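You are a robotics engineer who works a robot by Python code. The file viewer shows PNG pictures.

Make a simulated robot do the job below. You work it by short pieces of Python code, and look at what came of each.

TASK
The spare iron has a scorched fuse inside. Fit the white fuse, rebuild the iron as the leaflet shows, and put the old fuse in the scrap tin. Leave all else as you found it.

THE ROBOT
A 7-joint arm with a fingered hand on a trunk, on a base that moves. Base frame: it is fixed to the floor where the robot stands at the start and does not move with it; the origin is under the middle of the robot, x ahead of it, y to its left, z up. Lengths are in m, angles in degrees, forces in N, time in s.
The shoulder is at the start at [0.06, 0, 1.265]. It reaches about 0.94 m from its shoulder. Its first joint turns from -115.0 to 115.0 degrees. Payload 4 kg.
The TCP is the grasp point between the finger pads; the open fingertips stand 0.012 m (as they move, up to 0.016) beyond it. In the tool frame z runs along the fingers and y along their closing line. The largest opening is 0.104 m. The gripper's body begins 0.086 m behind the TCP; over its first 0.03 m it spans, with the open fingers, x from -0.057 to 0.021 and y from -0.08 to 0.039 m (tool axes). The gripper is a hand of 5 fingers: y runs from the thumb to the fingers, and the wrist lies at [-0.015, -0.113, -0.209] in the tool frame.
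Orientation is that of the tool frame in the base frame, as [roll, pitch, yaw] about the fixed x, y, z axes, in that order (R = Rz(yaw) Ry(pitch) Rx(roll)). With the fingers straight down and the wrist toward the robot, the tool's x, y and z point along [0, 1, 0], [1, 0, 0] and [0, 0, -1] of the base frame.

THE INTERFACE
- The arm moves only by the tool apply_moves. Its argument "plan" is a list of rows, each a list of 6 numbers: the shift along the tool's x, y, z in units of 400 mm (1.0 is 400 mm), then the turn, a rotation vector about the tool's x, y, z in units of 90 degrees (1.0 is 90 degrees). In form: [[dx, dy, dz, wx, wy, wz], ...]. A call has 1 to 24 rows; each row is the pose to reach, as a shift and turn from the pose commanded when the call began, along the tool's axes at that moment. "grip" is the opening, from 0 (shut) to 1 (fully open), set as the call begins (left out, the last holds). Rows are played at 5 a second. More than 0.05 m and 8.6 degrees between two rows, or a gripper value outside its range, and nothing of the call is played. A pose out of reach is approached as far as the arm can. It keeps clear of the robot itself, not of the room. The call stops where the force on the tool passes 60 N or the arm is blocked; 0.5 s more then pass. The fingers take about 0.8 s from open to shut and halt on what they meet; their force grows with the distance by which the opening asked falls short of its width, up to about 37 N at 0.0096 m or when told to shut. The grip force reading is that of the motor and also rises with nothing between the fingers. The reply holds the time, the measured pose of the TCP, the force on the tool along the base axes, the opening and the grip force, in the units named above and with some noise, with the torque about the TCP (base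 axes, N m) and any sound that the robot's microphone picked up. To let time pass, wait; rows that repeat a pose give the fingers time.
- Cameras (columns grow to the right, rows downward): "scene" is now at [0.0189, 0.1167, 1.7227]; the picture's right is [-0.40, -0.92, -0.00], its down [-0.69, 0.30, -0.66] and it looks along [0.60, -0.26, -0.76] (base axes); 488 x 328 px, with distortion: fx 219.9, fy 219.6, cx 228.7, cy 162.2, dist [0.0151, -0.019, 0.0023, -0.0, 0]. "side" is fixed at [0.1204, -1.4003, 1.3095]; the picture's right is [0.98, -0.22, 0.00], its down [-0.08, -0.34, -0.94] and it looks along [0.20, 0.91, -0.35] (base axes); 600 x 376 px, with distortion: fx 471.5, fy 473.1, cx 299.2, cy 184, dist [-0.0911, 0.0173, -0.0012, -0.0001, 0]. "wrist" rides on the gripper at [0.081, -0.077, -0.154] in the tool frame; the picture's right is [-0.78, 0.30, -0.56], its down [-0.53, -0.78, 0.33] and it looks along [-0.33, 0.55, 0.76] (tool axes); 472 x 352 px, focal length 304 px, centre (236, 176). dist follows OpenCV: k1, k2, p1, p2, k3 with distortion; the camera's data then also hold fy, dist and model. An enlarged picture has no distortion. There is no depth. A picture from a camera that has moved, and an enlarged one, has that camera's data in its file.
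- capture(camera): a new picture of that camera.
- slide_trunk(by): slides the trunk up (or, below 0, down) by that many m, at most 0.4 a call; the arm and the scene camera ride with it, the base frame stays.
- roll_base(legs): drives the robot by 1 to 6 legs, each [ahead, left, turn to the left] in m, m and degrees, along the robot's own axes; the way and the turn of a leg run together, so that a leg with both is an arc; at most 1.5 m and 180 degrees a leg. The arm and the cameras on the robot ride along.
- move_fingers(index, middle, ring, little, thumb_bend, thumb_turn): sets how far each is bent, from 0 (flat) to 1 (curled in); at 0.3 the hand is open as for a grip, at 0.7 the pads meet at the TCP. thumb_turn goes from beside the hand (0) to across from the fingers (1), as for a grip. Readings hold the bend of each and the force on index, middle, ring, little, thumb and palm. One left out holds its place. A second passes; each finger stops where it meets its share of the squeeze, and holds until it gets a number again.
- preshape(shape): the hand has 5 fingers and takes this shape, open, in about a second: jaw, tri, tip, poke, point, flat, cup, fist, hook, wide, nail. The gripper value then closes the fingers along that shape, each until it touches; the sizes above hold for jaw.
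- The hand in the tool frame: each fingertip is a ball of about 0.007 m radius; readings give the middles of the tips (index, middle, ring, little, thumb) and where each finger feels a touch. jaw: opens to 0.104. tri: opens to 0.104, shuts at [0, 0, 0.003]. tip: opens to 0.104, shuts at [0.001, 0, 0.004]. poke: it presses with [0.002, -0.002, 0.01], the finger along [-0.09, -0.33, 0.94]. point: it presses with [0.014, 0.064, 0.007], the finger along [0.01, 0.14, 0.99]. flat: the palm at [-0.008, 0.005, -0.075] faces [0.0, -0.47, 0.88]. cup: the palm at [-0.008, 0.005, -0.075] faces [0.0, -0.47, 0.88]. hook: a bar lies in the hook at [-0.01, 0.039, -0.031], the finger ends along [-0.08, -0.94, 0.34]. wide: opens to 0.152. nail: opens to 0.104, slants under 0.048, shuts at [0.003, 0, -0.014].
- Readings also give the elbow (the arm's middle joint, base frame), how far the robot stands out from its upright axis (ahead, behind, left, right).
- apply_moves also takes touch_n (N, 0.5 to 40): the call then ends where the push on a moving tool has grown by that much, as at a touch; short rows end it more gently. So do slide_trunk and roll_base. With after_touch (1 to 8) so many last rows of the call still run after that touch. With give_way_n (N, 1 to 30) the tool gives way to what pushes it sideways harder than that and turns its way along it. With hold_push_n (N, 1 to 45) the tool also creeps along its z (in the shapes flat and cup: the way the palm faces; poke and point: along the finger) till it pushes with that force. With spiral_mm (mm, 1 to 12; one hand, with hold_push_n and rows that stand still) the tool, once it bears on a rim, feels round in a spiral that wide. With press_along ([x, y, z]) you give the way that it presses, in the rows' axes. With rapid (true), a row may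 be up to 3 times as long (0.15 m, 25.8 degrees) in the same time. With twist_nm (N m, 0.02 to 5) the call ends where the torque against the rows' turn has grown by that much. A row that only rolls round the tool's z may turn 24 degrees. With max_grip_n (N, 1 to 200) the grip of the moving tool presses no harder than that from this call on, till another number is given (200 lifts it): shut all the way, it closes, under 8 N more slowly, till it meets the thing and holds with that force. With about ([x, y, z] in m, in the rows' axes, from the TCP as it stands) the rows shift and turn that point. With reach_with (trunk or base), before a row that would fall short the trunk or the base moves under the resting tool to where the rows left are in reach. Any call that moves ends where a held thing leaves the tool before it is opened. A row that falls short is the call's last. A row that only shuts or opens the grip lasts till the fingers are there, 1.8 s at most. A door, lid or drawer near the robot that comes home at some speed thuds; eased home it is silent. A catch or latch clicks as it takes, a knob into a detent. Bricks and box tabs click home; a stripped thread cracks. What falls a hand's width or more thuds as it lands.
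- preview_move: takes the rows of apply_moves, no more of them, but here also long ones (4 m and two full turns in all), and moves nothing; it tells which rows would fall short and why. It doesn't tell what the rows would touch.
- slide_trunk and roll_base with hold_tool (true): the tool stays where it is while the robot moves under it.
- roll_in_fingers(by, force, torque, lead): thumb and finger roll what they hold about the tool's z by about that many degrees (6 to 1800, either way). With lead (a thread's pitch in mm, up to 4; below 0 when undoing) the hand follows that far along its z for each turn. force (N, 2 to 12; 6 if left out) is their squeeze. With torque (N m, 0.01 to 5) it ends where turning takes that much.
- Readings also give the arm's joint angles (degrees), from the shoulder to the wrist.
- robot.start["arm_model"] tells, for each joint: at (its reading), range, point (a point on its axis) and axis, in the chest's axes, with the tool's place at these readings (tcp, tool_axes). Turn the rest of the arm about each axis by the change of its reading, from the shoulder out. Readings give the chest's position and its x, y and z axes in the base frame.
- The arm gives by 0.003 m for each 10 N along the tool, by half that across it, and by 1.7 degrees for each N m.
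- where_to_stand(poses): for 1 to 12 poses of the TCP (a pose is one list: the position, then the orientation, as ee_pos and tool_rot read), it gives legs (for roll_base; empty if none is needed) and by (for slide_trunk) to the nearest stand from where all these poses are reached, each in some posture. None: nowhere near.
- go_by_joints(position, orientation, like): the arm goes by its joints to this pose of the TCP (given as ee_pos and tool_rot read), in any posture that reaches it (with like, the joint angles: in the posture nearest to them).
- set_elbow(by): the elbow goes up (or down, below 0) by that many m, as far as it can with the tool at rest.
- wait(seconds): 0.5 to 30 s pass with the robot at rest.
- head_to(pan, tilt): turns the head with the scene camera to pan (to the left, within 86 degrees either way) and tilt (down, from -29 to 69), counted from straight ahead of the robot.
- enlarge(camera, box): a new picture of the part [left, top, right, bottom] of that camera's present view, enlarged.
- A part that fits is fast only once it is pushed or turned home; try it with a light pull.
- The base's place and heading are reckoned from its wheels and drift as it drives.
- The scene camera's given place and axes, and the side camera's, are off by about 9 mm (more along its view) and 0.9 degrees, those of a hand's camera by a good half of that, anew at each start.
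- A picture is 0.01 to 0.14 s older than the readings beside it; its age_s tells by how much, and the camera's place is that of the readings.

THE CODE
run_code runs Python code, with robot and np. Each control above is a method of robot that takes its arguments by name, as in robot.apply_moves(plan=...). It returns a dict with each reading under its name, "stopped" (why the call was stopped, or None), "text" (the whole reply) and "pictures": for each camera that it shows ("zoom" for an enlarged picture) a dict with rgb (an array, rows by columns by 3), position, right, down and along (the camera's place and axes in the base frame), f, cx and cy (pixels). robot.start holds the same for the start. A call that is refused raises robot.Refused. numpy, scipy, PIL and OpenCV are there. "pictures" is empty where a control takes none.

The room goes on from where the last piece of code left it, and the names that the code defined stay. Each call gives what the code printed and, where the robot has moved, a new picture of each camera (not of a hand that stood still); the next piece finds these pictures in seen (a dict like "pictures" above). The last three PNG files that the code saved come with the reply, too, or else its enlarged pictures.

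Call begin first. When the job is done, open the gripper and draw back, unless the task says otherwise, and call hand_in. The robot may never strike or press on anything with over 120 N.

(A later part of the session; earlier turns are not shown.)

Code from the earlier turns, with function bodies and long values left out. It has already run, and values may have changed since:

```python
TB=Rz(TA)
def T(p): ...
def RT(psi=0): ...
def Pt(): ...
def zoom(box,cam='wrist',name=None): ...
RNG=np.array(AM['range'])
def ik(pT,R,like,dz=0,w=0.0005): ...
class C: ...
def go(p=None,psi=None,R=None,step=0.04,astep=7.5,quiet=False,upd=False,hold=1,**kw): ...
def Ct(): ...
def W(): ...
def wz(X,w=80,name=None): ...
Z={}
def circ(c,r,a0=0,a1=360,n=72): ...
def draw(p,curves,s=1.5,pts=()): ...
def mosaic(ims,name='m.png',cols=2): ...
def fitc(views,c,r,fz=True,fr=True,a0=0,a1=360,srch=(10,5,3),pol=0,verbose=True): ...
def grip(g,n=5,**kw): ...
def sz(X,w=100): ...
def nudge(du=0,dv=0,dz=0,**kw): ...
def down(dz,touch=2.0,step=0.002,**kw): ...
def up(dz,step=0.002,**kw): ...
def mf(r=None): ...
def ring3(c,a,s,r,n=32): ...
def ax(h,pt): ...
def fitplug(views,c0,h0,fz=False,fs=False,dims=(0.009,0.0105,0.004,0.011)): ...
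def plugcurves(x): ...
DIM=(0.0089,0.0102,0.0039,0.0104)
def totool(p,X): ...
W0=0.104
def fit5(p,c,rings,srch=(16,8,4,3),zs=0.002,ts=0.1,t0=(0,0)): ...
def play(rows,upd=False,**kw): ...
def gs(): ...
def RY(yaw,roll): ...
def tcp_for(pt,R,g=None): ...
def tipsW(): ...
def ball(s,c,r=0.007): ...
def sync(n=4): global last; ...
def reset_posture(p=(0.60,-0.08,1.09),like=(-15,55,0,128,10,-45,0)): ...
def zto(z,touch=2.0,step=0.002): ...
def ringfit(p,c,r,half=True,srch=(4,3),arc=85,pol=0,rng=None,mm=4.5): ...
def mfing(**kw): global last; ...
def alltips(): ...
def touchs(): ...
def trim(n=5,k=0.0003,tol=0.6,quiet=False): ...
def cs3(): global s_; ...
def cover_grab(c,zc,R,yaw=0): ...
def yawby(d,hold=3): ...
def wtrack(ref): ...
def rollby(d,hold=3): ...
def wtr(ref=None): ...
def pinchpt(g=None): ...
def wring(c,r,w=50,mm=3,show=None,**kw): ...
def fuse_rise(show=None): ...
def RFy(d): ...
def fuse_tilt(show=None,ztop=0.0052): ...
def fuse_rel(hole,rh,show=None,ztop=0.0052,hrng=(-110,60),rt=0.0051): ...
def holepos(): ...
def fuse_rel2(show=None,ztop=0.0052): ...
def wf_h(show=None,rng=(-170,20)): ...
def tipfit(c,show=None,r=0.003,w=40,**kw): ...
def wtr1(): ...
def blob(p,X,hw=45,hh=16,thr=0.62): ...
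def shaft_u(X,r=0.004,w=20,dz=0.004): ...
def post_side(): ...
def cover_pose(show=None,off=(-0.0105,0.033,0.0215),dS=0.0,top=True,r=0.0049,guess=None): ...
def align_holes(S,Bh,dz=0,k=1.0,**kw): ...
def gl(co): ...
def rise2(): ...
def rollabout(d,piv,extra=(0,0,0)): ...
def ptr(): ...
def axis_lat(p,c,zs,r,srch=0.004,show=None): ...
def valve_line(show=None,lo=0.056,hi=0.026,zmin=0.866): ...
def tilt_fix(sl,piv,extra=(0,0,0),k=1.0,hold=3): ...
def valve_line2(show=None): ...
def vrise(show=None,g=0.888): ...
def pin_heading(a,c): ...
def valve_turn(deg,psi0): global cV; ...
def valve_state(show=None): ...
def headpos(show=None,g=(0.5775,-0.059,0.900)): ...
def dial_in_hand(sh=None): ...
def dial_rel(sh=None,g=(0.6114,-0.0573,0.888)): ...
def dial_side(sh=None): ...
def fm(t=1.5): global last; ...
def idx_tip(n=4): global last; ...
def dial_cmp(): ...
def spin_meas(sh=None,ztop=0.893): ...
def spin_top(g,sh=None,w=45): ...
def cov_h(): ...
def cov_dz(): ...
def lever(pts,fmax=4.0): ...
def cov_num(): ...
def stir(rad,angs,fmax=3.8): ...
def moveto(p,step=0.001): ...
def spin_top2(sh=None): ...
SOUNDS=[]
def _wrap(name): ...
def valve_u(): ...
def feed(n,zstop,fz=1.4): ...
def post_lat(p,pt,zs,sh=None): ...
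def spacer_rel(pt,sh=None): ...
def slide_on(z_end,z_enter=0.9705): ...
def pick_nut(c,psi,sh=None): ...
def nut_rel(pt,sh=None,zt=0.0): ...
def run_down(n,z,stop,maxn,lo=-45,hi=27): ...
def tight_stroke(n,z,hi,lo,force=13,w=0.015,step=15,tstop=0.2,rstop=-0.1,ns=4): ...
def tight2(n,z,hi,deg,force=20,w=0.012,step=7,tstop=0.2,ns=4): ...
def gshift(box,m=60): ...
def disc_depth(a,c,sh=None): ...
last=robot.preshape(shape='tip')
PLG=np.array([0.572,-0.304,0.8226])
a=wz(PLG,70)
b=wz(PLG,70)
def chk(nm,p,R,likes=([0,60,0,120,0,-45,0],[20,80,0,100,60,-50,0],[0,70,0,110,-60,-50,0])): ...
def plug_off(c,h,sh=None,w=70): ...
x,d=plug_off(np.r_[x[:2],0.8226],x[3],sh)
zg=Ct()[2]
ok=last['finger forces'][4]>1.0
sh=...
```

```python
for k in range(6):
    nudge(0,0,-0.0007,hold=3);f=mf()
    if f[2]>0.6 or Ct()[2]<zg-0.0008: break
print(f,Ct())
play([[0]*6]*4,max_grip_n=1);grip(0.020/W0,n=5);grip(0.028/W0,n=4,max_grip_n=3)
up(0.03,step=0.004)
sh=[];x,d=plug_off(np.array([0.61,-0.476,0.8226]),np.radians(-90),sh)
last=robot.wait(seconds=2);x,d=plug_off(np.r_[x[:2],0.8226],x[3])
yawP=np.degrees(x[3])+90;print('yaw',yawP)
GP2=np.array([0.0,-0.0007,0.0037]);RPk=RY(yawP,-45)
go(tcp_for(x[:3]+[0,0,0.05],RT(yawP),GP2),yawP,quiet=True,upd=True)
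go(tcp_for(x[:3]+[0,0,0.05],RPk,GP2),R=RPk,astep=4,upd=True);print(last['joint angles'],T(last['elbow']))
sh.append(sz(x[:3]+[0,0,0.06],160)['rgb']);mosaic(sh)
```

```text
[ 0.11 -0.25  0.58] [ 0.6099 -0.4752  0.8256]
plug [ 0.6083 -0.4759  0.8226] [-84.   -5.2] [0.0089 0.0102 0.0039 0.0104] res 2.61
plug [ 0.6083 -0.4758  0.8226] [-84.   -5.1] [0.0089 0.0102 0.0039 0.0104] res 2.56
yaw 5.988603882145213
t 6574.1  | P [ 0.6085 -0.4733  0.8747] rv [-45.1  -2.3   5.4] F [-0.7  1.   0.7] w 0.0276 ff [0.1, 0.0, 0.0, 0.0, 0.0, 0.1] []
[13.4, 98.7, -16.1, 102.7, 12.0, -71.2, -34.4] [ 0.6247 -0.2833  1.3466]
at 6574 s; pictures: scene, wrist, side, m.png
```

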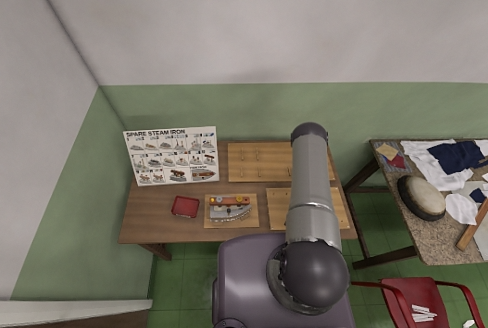

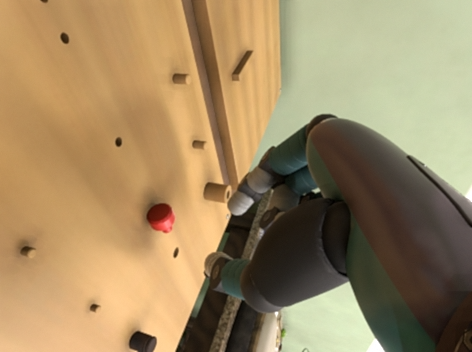

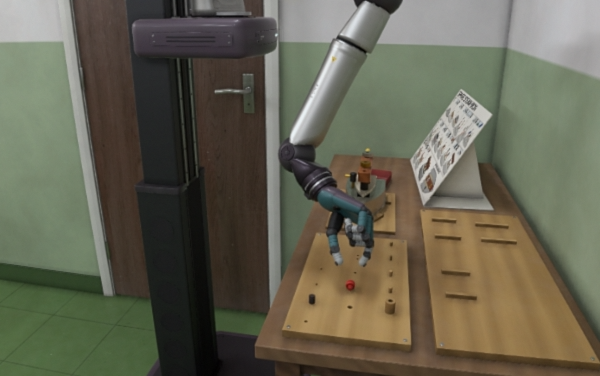

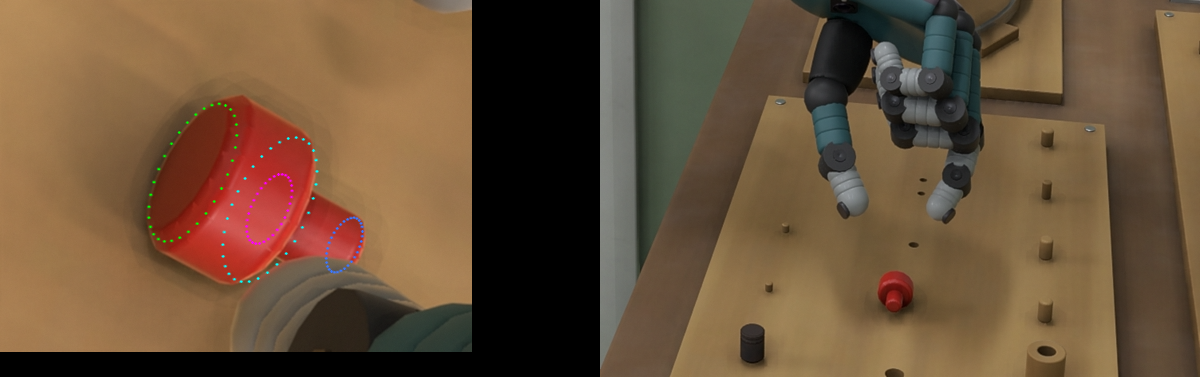

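```python
PL2=np.r_[x[:2],0.8226];sh=[]
s=sz(PL2,25);xs_=fitplug([s],PL2,np.radians(-87),dims=DIM);sh.append(draw(s,plugcurves(xs_),1.0))
a=wz(PL2,60);xw_=fitplug([a],PL2,np.radians(-87),dims=DIM);sh.append(draw(a,plugcurves(xw_),1.0))
yawP=np.degrees(xs_[3])+90;print(yawP)
RPk=RY(float(np.clip(yawP,-6,6)),-45)
go(tcp_for(PL2+[0,0,0.022],RPk,GP2),R=RPk,step=0.006,astep=2,quiet=True,hold=3,touch_n=2)
a=wz(PL2,70);xw_=fitplug([a],PL2,xs_[3],dims=DIM);sh.append(draw(a,plugcurves(xw_),1.0));print('wrist d',xw_[:3]-(a['tcp']+a['R']@GP2))
s=sz(PL2+[0,0,0.012],50);tw=tipsW();sh.append(draw(s,[ball(s,tw[0]),ball(s,tw[4])],1.0))
mosaic(sh)
```

```text
plug [ 0.6088 -0.4747  0.8226] [-88.7  -1.8] [0.0089 0.0102 0.0039 0.0104] res 1.18
plug [ 0.6088 -0.4743  0.8226] [-89.8   1.4] [0.0089 0.0102 0.0039 0.0104] res 0.97
1.3219786172222427
plug [ 0.6093 -0.4746  0.8226] [-89.9   2.4] [0.0089 0.0102 0.0039 0.0104] res 1.01
wrist d [ 0.0013  0.0007 -0.0232]
at 6576 s; pictures: scene, wrist, side, m.png
```

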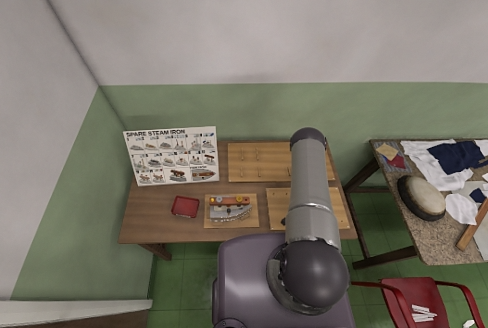

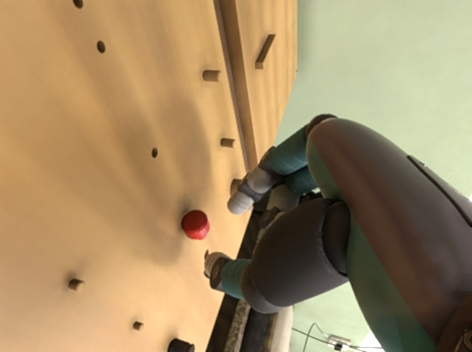

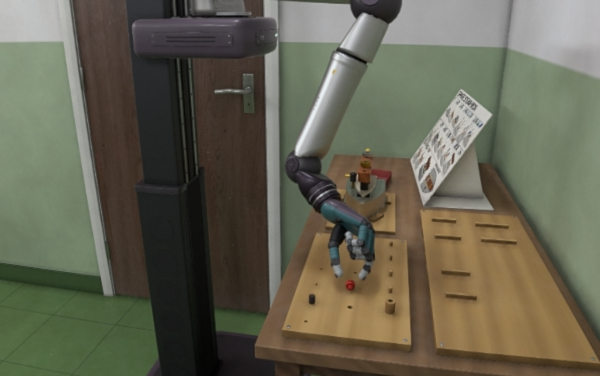

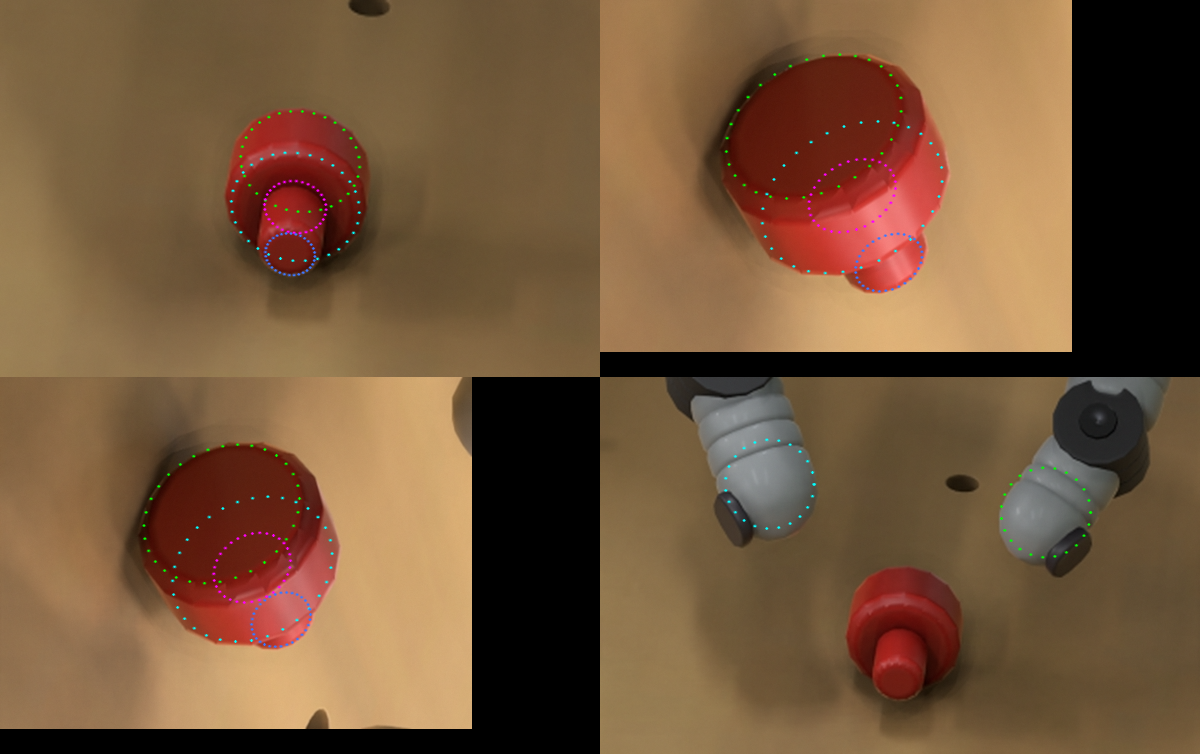

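```python
sync(3)
def pz(): return (Ct()+TB.T@C.R@GP2)
nudge(0.6088-pz()[0],-0.4745-pz()[1],-0.012,step=0.003,hold=2)
r=down(pz()[2]-0.8232,touch=1.5,step=0.001);print(fm(0.5),pz())
sh=[];a=wz(PL2,70);xw_=fitplug([a],PL2,np.radians(-89.5),dims=DIM);sh.append(draw(a,plugcurves(xw_),1.0));d=xw_[:3]-(a['tcp']+a['R']@GP2);print('wrist d',d)
s=sz(PL2+[0,0,0.005],50);tw=tipsW();sh.append(draw(s,[ball(s,tw[0]),ball(s,tw[4])],1.0));mosaic(sh)
```

```text
t 6582.0  | P [ 0.6092 -0.4709  0.8254] rv [-45.1  -0.6   1.3] F [-0.5 -0.3  0.8] w 0.0276 ff [0.3, 0.1, 0.1, 0.1, 0.2, 0.0] []
[-0.09 -0.01  0.72] [ 0.6088 -0.4745  0.8232]
plug [ 0.609  -0.4737  0.8226] [-90.2   2.9] [0.0089 0.0102 0.0039 0.0104] res 2.07
wrist d [ 0.0005 -0.0012 -0.0005]
at 6583 s; pictures: scene, wrist, side, m.png
```

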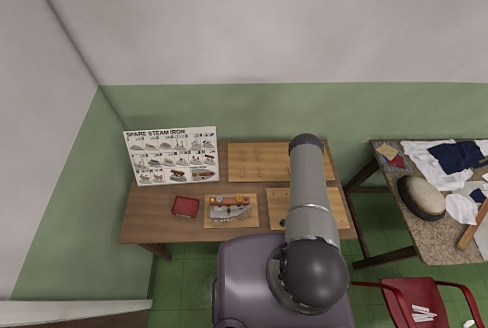

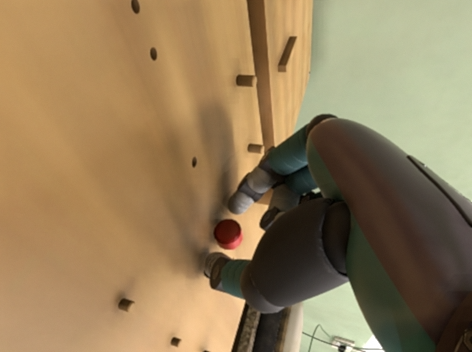

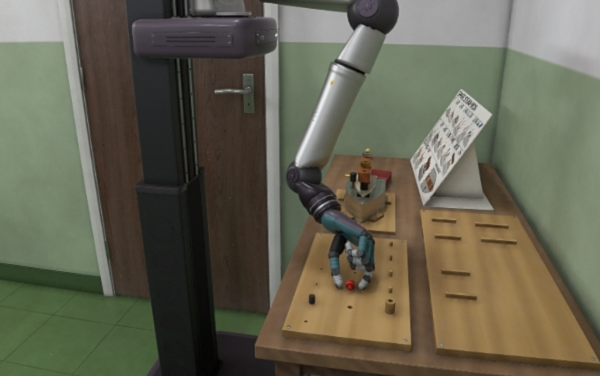

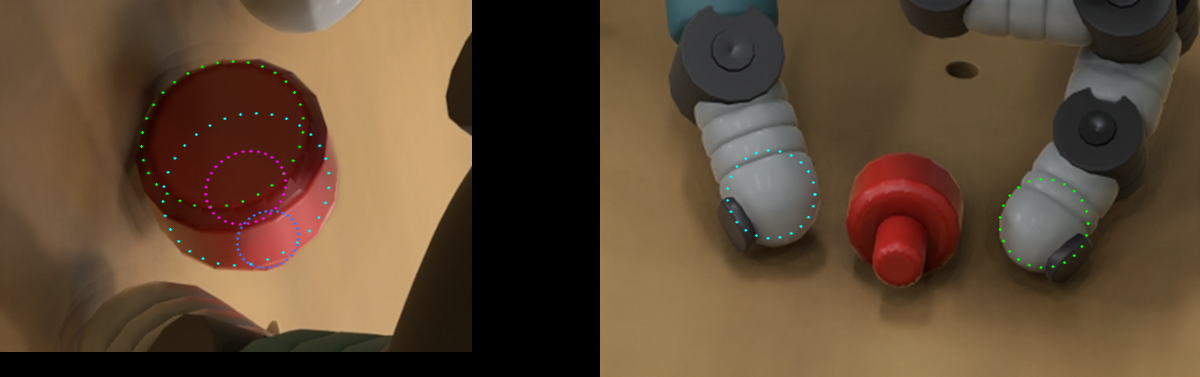

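```python
nudge(0,-0.0003,0.0003,hold=2)
grip(0.020/W0,n=4,max_grip_n=3.5);grip(0.0125/W0,n=7);gs();print(touchs())
sh=[sz(PL2+[0,0,0.005],50)['rgb']]
Rgrip=TB.T@C.R;aT=Rgrip.T@ax(np.radians(-89.3),0);print('axis in tool',aT)
r=up(0.004,step=0.001);gs()
if last['finger forces'][4]>1.0:
    up(0.05,step=0.004);gs();sh.append(sz(pz(),50)['rgb'])
    p_=np.array([0.61,-0.42,0.885])
    for roll in (-22,0,22,45):
        R_=RY(1.3,roll);go(tcp_for(p_,R_,GP2),R=R_,astep=3,step=0.01,upd=True,quiet=True)
    play([[0]*6]*2);gs();print(last['joint angles'],T(last['elbow']),touchs())
    sh.append(sz(pz(),50)['rgb']);sh.append(wz(pz(),80)['rgb'])
mosaic(sh)
```

```text
w 0.0158 ff [5.5, 0.0, 0.0, 0.1, 2.6, 0.0] F [-0.06  0.4   2.32] [[1.3, 14.0, 4.8], [-8.6, -3.9, -54.1], [-0.2, -14.5, 2.0]]
['touch: [[0.0018, 0.0125, 0.0087], -, -, -, [0.0002, -0.0092, 0.0024]]']
axis in tool [-0.7058 -0.0122  0.7083]
w 0.0158 ff [2.7, 0.1, 0.1, 0.0, 2.7, 0.1] F [-0.42  0.24 -0.11] [[1.3, 14.0, 4.8], [-8.6, -3.9, -54.1], [-0.2, -14.5, 2.0]]
w 0.0135 ff [2.2, 0.0, 0.1, 0.0, 2.3, 0.1] F [-0.16 -0.05  0.1 ] [[1.3, 14.0, 4.8], [-8.7, -4.2, -52.9], [1.0, -14.1, 2.6]]
w 0.0154 ff [2.1, 0.1, 0.0, 0.0, 2.1, 0.0] F [0.07 0.05 0.22] [[1.3, 14.0, 4.8], [-8.7, -4.2, -52.9], [-0.4, -15.2, 3.2]]
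[51.8, 96.2, -11.5, 70.4, -99.9, -68.6, 71.9] [ 0.5031 -0.476   1.3622] ['touch: [[0.0005, 0.0091, 0.0037], -, -, -, [0.0006, -0.0092, 0.003]]']
at 6601 s; pictures: scene, wrist, side, m.png
```

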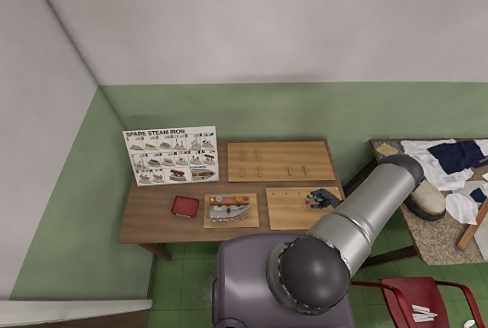

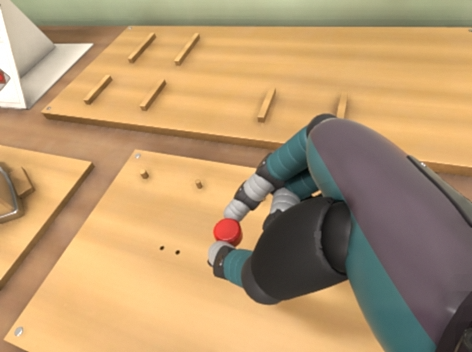

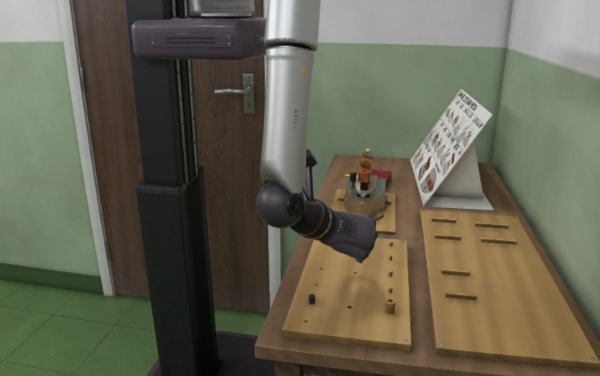

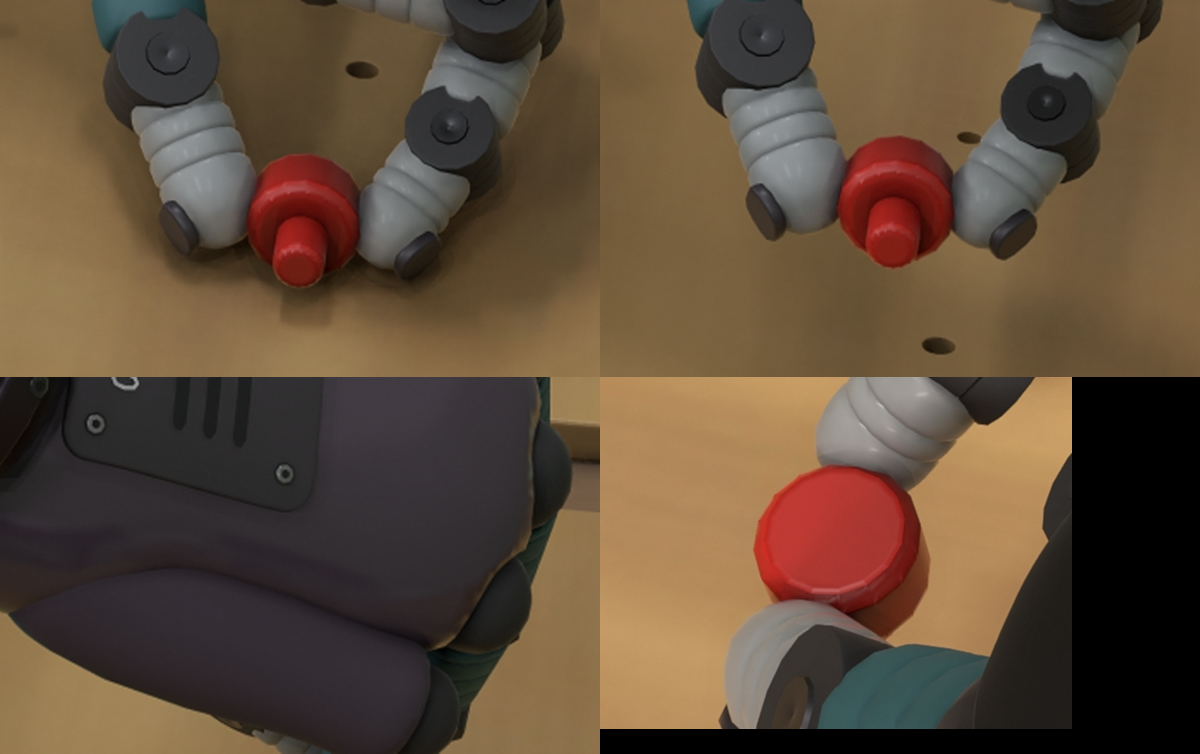

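```python
RIn=RY(1.3,45)
go(tcp_for((0.61,-0.36,0.985),RIn,GP2),R=RIn,step=0.012,upd=True,quiet=True)
go(tcp_for((0.61,-0.19,0.99),RIn,GP2),R=RIn,step=0.015,upd=True,quiet=True)
go(tcp_for((0.6108,-0.150,0.985),RIn,GP2),R=RIn,step=0.008,upd=True,quiet=True,hold=3);sync(3);gs();print(last['joint angles'],T(last['elbow']))
RH=np.array([0.6112,-0.1338,0.936]);sh=[]
a=wz(RH,60);xh,_,cu=ringfit(a,RH,0.0044,half=False,mm=4);print('hole',xh);sh.append(draw(a,[cu],1.0))
sh.append(sz(RH+[0,0,0.02],70)['rgb'])
sc=robot.capture(camera='scene')['pictures']['scene']
mosaic(sh)
```

```text
w 0.0153 ff [2.0, 0.1, 0.0, 0.0, 2.1, 0.0] F [0.19 0.2  0.02] [[1.3, 14.0, 4.8], [-8.7, -4.2, -52.9], [-0.4, -15.2, 3.2]]
[36.7, 80.4, 7.8, 117.8, -64.7, -53.8, 34.8] [ 0.5609 -0.4097  1.4516]
hole [ 0.6096 -0.1313  0.936 ]
at 6610 s; pictures: scene, wrist, side, m.png
```

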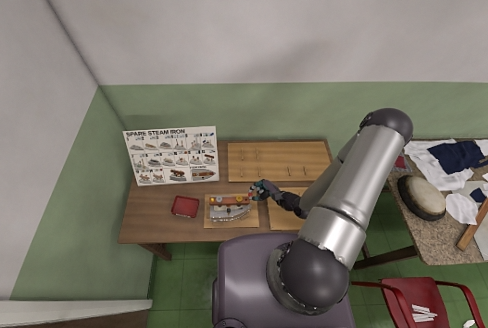

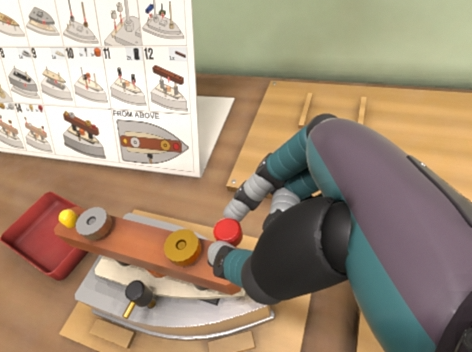

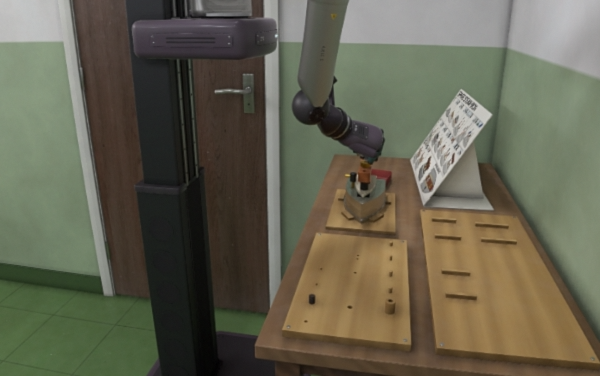

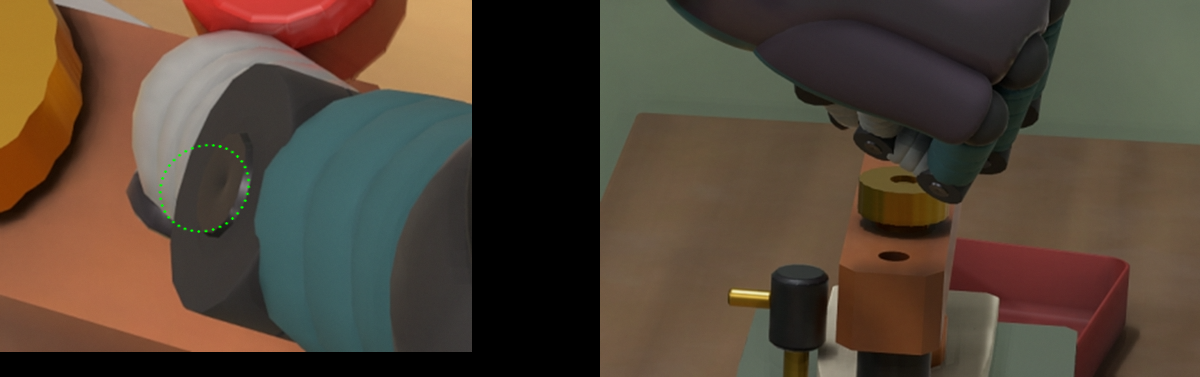

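```python
go(tcp_for((0.6108,-0.168,0.972),RIn,GP2),R=RIn,step=0.005,quiet=True,hold=3,touch_n=2.5)
cNB=np.array([0.6106,-0.1046,0.9496]);sh=[];rel=[]
for k in range(2):
    last=robot.wait(seconds=0.5)
    a=wz((RH+cNB)/2+[0,0.004,0],110);xh,_,c1=ringfit(a,RH,0.0044,half=False,mm=4);xn=fitc([a],cNB,0.0134,fz=False,fr=False,srch=(14,6,3),verbose=False)[:3]
    print('hole',xh,'nut',xn,((xh-xn)*1000).round(2));rel.append(xh-xn)
sh.append(draw(a,[c1,circ(xn,0.0134)],1.3))
s=sz(RH+[0,0,0.005],40);xs1,_,c1=ringfit(s,RH,0.0044,half=False,mm=4);e,c0,_,_,_=axis_lat(s,cNB[:2],np.arange(0.9405,0.948,0.001),0.0134,srch=0.003)
print('side hole u',xs1,'lat rel',(xs1[:2]@e-c0)*1000,e);sh.append(draw(s,[c1],1.2))
def plug_in_tool(sh=None):
    p=W();a=wz(p['tcp']+p['R']@GP2,70);axw=a['R']@aT;c=a['tcp']+a['R']@np.array([0.0,-0.0005,0.0045])
    e1=np.cross(axw,[0,1,0]);e1/=np.linalg.norm(e1);e2=np.cross(axw,e1)
    top=c-axw*0.0051
    ct,n_,e,cur=fit5(a,top,[(0,0.0076,0,360)],ts=0.02,zs=0.0005)
    cc=ct+axw*0.0051
    if sh is not None: sh.append(draw(a,cur+[ring3(cc,axw,0.0043,0.0089),ring3(cc,axw,0.0155,0.0031)],1.3))
    print('plug centre in tool',(totool(a,cc)*1000).round(2),'axis',axw.round(3),'fit n',n_.round(3),'res',round(e,2));return totool(a,cc)
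cT=plug_in_tool(sh);mosaic(sh)
```

```text
hole [ 0.6089 -0.1334  0.936 ] nut [ 0.6097 -0.1032  0.9496] [ -0.8  -30.19 -13.6 ]
hole [ 0.609  -0.1333  0.936 ] nut [ 0.6098 -0.1032  0.9496] [ -0.76 -30.16 -13.6 ]
side hole u [ 0.61   -0.1349  0.936 ] lat rel 0.17127509259262652 [0.9993 0.0381]
plug centre in tool [ 5.46 -6.04 -6.8 ] axis [-0.013  0.007 -1.   ] fit n [0.021 0.118 0.993] res 0.07
at 6613 s; pictures: scene, wrist, side, m.png
```

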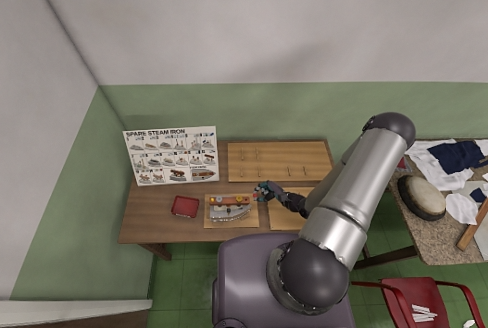

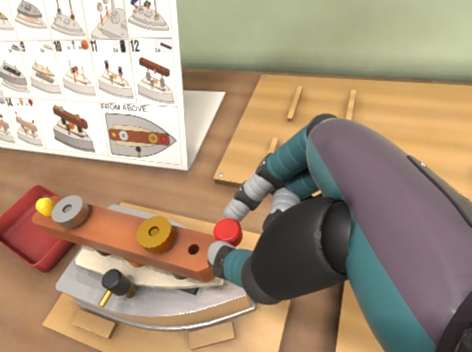

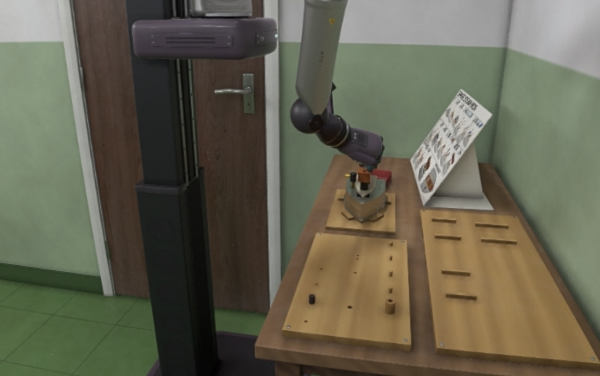

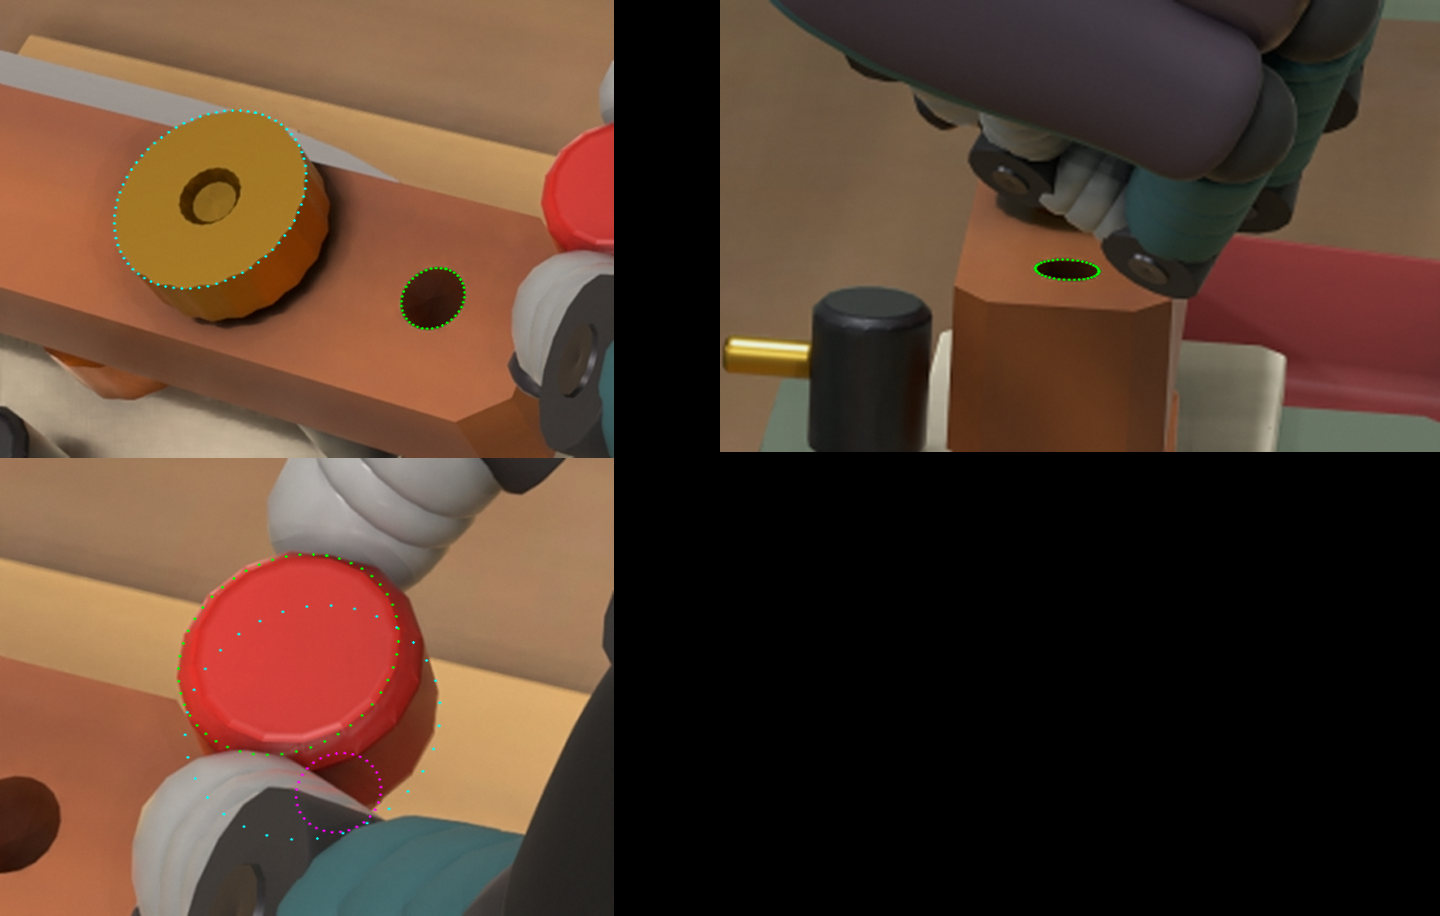

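```python
HREL=np.mean(rel,0)
def plug_xy(a,sh=None):
    c=a['tcp']+a['R']@np.array([0.0,-0.0005,0.0047])
    h=a['position'][:2]-c[:2];az=np.degrees(np.arctan2(h[1],h[0]))
    xu=fitc([a],c+[0,0,0.0038],0.00885,fz=False,fr=False,a0=az+70,a1=az+290,srch=(12,6,3),verbose=False)[:3]
    xf=fitc([a],xu+[0,0,0.0013],0.0072,fz=False,fr=False,srch=(5,3),verbose=False)[:3]
    xl=fitc([a],xu-[0,0,0.0081],0.00885,fz=False,fr=False,a0=az+15,a1=az+85,srch=(8,4,3),verbose=False)[:3]
    if sh is not None: sh.append(draw(a,[circ(xu,0.00885,az+70,az+290,50),circ(xf,0.0072,n=40),circ(xu-[0,0,0.0081],0.00885,az-85,az+85,40)],1.6))
    print('upper',((xu-c)[:2]*1000).round(2),'flat',((xf-c)[:2]*1000).round(2),'lower',((xl-c)[:2]*1000).round(2),'tool',(totool(a,xu-[0,0,0.0038])*1000).round(1))
    return xu
sh=[];a=wz(pz(),60);xu=plug_xy(a,sh);mosaic(sh)
```

```text
upper [ 0.29 -0.67] flat [ 0.55 -0.77] lower [ 0.55 -0.47] tool [-0.5 -0.2  4.2]
at 6613 s; pictures: m.png
```

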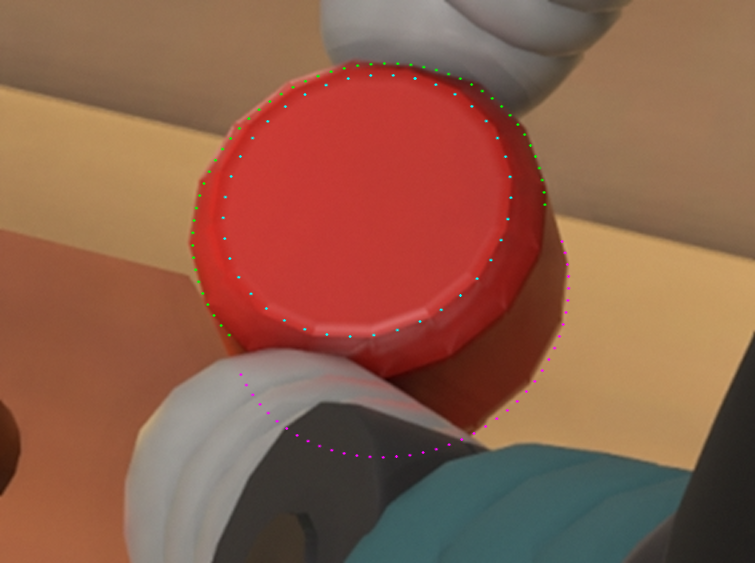

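```python
GP3=np.array([-0.0005,-0.0002,0.0042])
def pc3(): return Ct()+TB.T@C.R@GP3
def plug_err(sh=None):
    a=wz((pc3()+cNB)/2+[0,0.002,0],125)
    xn=fitc([a],cNB,0.0134,fz=False,fr=False,srch=(14,6,3),verbose=False)[:3]
    xi=fitc([a],xn,0.00432,fz=False,fr=False,srch=(5,3),verbose=False)[:3]
    c=a['tcp']+a['R']@GP3;h=a['position'][:2]-c[:2];az=np.degrees(np.arctan2(h[1],h[0]))
    xu=fitc([a],c+[0,0,0.0038],0.00885,fz=False,fr=False,a0=az+70,a1=az+290,srch=(6,3),verbose=False)[:3]
    d=(xn+HREL-xu)[:2];print('nut',xn,(xi-xn)[:2].round(4),'plug-c',((xu-c)[:2]*1000).round(2),'err mm',(d*1000).round(2),'z',c[2].round(4))
    if sh is not None: sh.append(draw(a,[circ(xn,0.0134),circ(xu,0.00885,az+70,az+290,40)],1.3))
    return d
tg=np.array([0.6098,-0.1348,0.972])
go(tcp_for(tg,RIn,GP3),R=RIn,step=0.004,quiet=True,hold=3,touch_n=2.5)
d=plug_err();nudge(d[0]*0.9,d[1]*0.9,-0.009,step=0.0015,hold=3,touch_n=2)
d=plug_err();nudge(d[0]*0.8,d[1]*0.8,0.9548-pc3()[2],step=0.001,hold=3,touch_n=2)
sh=[];d=plug_err(sh);print(mf(),last['finger forces'])
sc=robot.capture(camera='scene')['pictures']['scene'];sh.append(zoom([222,178,282,218],'scene')['rgb']);sh.append(sz(RH+[0,0,0.005],60)['rgb']);mosaic(sh,cols=3)
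```

```text
nut [ 0.6108 -0.1031  0.9496] [-0. -0.] plug-c [ 0.02 -0.05] err mm [0.23 2.87] z 0.9738
nut [ 0.6101 -0.1038  0.9496] [-0. -0.] plug-c [ 0.05 -0.04] err mm [-1.02 -1.44] z 0.9637
nut [ 0.6108 -0.1037  0.9496] [-0. -0.] plug-c [0.08 0.08] err mm [ 0.03 -0.17] z 0.9555
[-0.52  0.16 -0.28] [2.1, 0.0, 0.1, 0.0, 2.2, 0.0]
at 6621 s; pictures: scene, wrist, side, m.png
```

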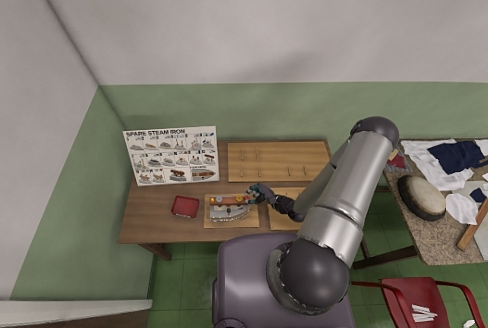

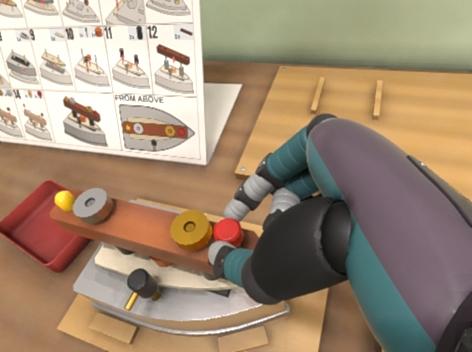

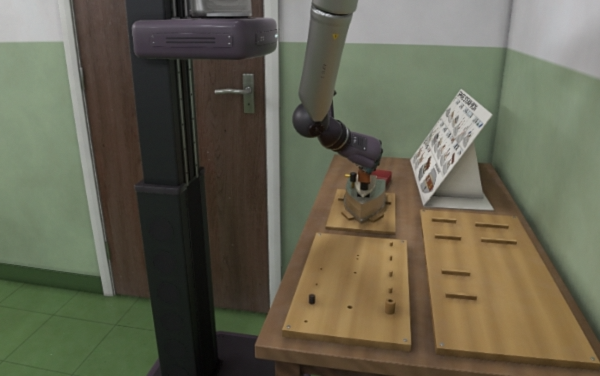

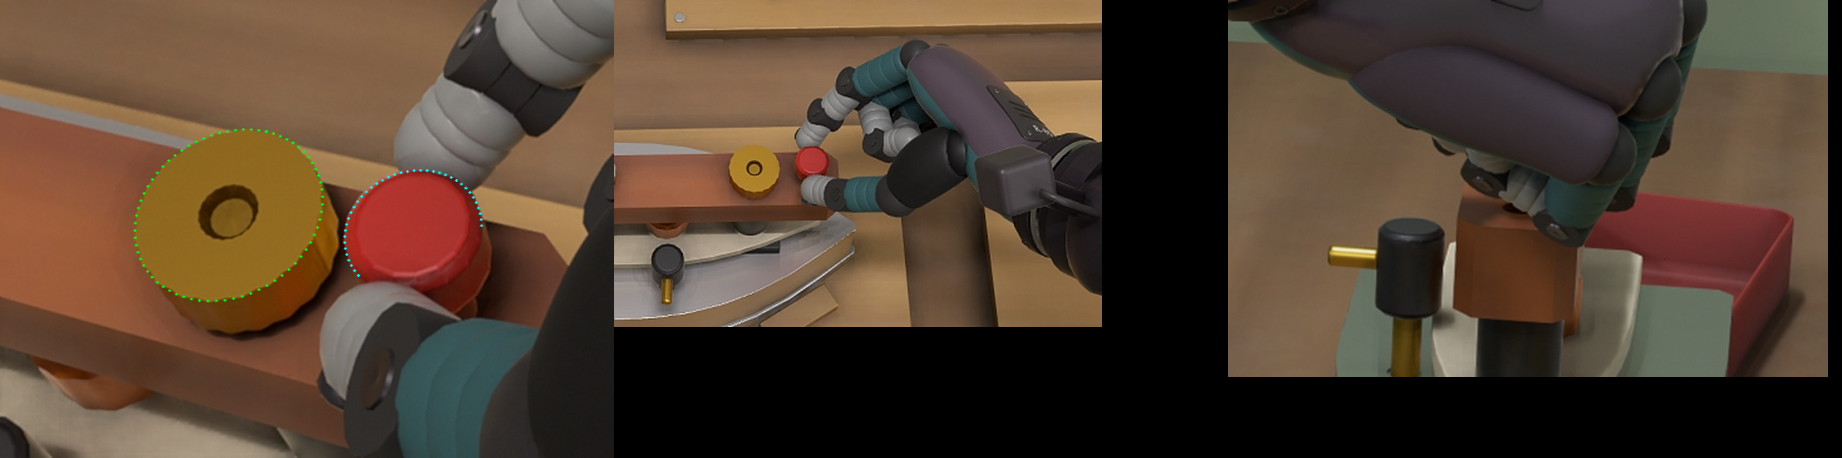

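```python
for k in range(14):
    r=nudge(0,0,-0.0008,hold=4);f=mf();print(f,end=' ');d=plug_err()
    if f[2]>0.75 or r['stopped'] or r.get('heard') or pc3()[2]<0.9445: break
    if np.linalg.norm(f[:2])>0.6: nudge(np.clip(f[0]*0.0004,-0.0004,0.0004),np.clip(f[1]*0.0004,-0.0004,0.0004),0,hold=2)
sh=[];d=plug_err(sh);print(pc3(),touchs());sh.append(zoom([232,184,272,211],'scene')['rgb']);mosaic(sh)
```

```text
[ 0.04 -0.07 -0.04] nut [ 0.6109 -0.1037  0.9496] [-0. -0.] plug-c [0.09 0.08] err mm [ 0.02 -0.13] z 0.955
[ 0.02 -0.01 -0.48] nut [ 0.6105 -0.1044  0.9496] [-0.0001 -0.    ] plug-c [0.1  0.06] err mm [-0.19 -0.26] z 0.9536
[-0.03  0.3   0.11] nut [ 0.6108 -0.1041  0.9496] [-0. -0.] plug-c [0.08 0.05] err mm [0.21 0.25] z 0.9539
[-0.08  0.06  0.12] nut [ 0.6103 -0.1036  0.9496] [-0. -0.] plug-c [0.08 0.05] err mm [0.03 0.98] z 0.9526
[ 0.33 -0.02 -0.14] nut [ 0.6094 -0.1044  0.9496] [-0. -0.] plug-c [0.13 0.1 ] err mm [-0.15 -0.15] z 0.9509
[ 0.38  0.11 -0.04] nut [ 0.6102 -0.1035  0.9496] [-0.0001 -0.    ] plug-c [0.18 0.14] err mm [-0.08  0.03] z 0.9501
[-0.15  0.    0.28] nut [ 0.6102 -0.1037  0.9496] [-0.  0.] plug-c [0.15 0.13] err mm [-0.11  0.05] z 0.9495
[ 0.04 -0.    0.21] nut [ 0.6107 -0.1041  0.9496] [-0. -0.] plug-c [0.17 0.12] err mm [-0.05  0.21] z 0.9491
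[ 0.22 -0.06 -0.04] nut [ 0.6107 -0.1043  0.9496] [-0. -0.] plug-c [0.2  0.15] err mm [-0.02  0.2 ] z 0.9475
[ 0.29  0.16 -0.01] nut [ 0.6104 -0.1037  0.9496] [-0. -0.] plug-c [0.24 0.16] err mm [0.16 0.53] z 0.9474
[-0.02  0.11 -0.16] nut [ 0.6104 -0.1028  0.9496] [-0. -0.] plug-c [0.28 0.17] err mm [0.13 0.61] z 0.9465
[ 0.28 -0.09  0.2 ] nut [ 0.6101 -0.1036  0.9496] [-0. -0.] plug-c [0.5  0.18] err mm [0.45 0.67] z 0.9451
[ 0.38  0.36 -0.12] nut [ 0.6103 -0.1041  0.9496] [-0. -0.] plug-c [0.48 0.18] err mm [0.29 0.42] z 0.944
nut [ 0.6103 -0.1041  0.9496] [-0. -0.] plug-c [0.48 0.18] err mm [0.28 0.41] z 0.944
[ 0.6092 -0.1334  0.9444] ['touch: [[-0.0006, 0.0095, 0.0042], -, -, -, [-0.0006, -0.0078, 0.0038]]']
at 6635 s; pictures: scene, wrist, side, m.png
```

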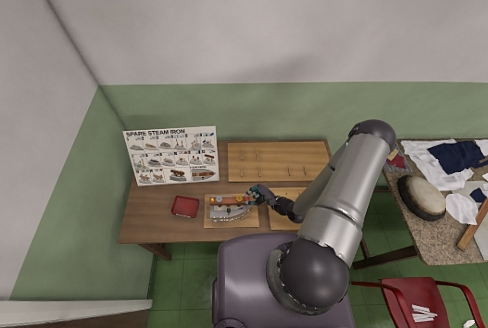

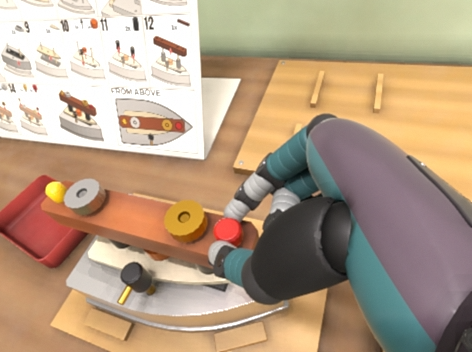

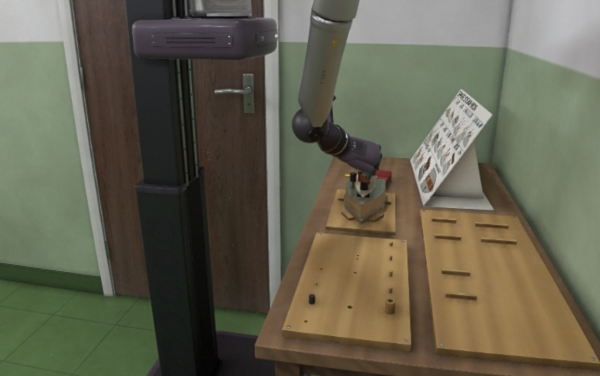

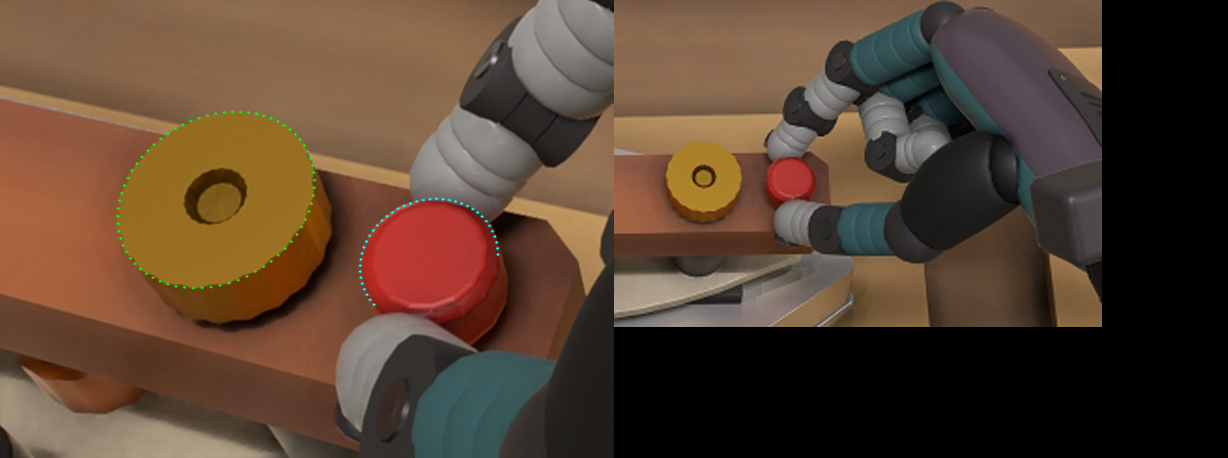

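```python
nudge(0,0,-0.001,hold=3);print(mf())
r=grip(0.026/W0,n=6);print(mf(),r.get('heard'))
r=go(Ct()+[0,-0.004,0.02],step=0.002,touch_n=2,quiet=True);r=up(0.04,step=0.005,touch_n=3)
p_=np.array([0.61,-0.15,1.02])
for roll in (30,15,0):
    R_=RY(0,roll);go(tcp_for(p_,R_,GP2),R=R_,astep=5,step=0.015,upd=True,quiet=True)
reset_posture((0.60,-0.13,1.09))
grip(0.008/W0,n=5,max_grip_n=15);b=last['bend'];mfing(thumb_bend=b[4]-0.13);print(alltips())
go((0.600,-0.135,0.985),0,upd=True,quiet=True,step=0.02,hold=2);sync(3)
RP_=np.array([0.610,-0.1348,0.9462]);a=wz(RP_,70);xr,_,cu=ringfit(a,RP_-[0,0,0.0013],0.00885,half=False,mm=3);print(xr)
ref=Z['s1'];s=sz(np.array([0.612,-0.09,0.925]),50)
mosaic([draw(a,[cu],1.0),s['rgb'],ref['rgb']],cols=3);print(SOUNDS[-1])
```

```text
HEARD snap
[ 0.21 -2.13  0.93]
[ 0.08 -0.27  0.07] None
t 6652.4  | P [ 0.6009 -0.1305  1.0901] rv [ 0.2 -0.2  0.1] F [1.1 0.2 0.5] w 0.0268 ff [0.0, 0.1, 0.0, 0.0, 0.0, 0.0] []
[-15.5, 44.3, 0.5, 142.1, 14.0, -43.5, 2.3] [ 0.5233 -0.1398  1.646 ]
[[1.0, 12.0, 4.2], [-9.0, -4.2, -47.6], [-25.0, -7.4, -55.8], [-36.1, -8.1, -62.3], [-2.5, -28.5, 3.5]]
[ 0.6094 -0.1328  0.9449]
(6636.7, 'apply_moves', 'snap')
at 6658 s; pictures: scene, wrist, side, m.png
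```

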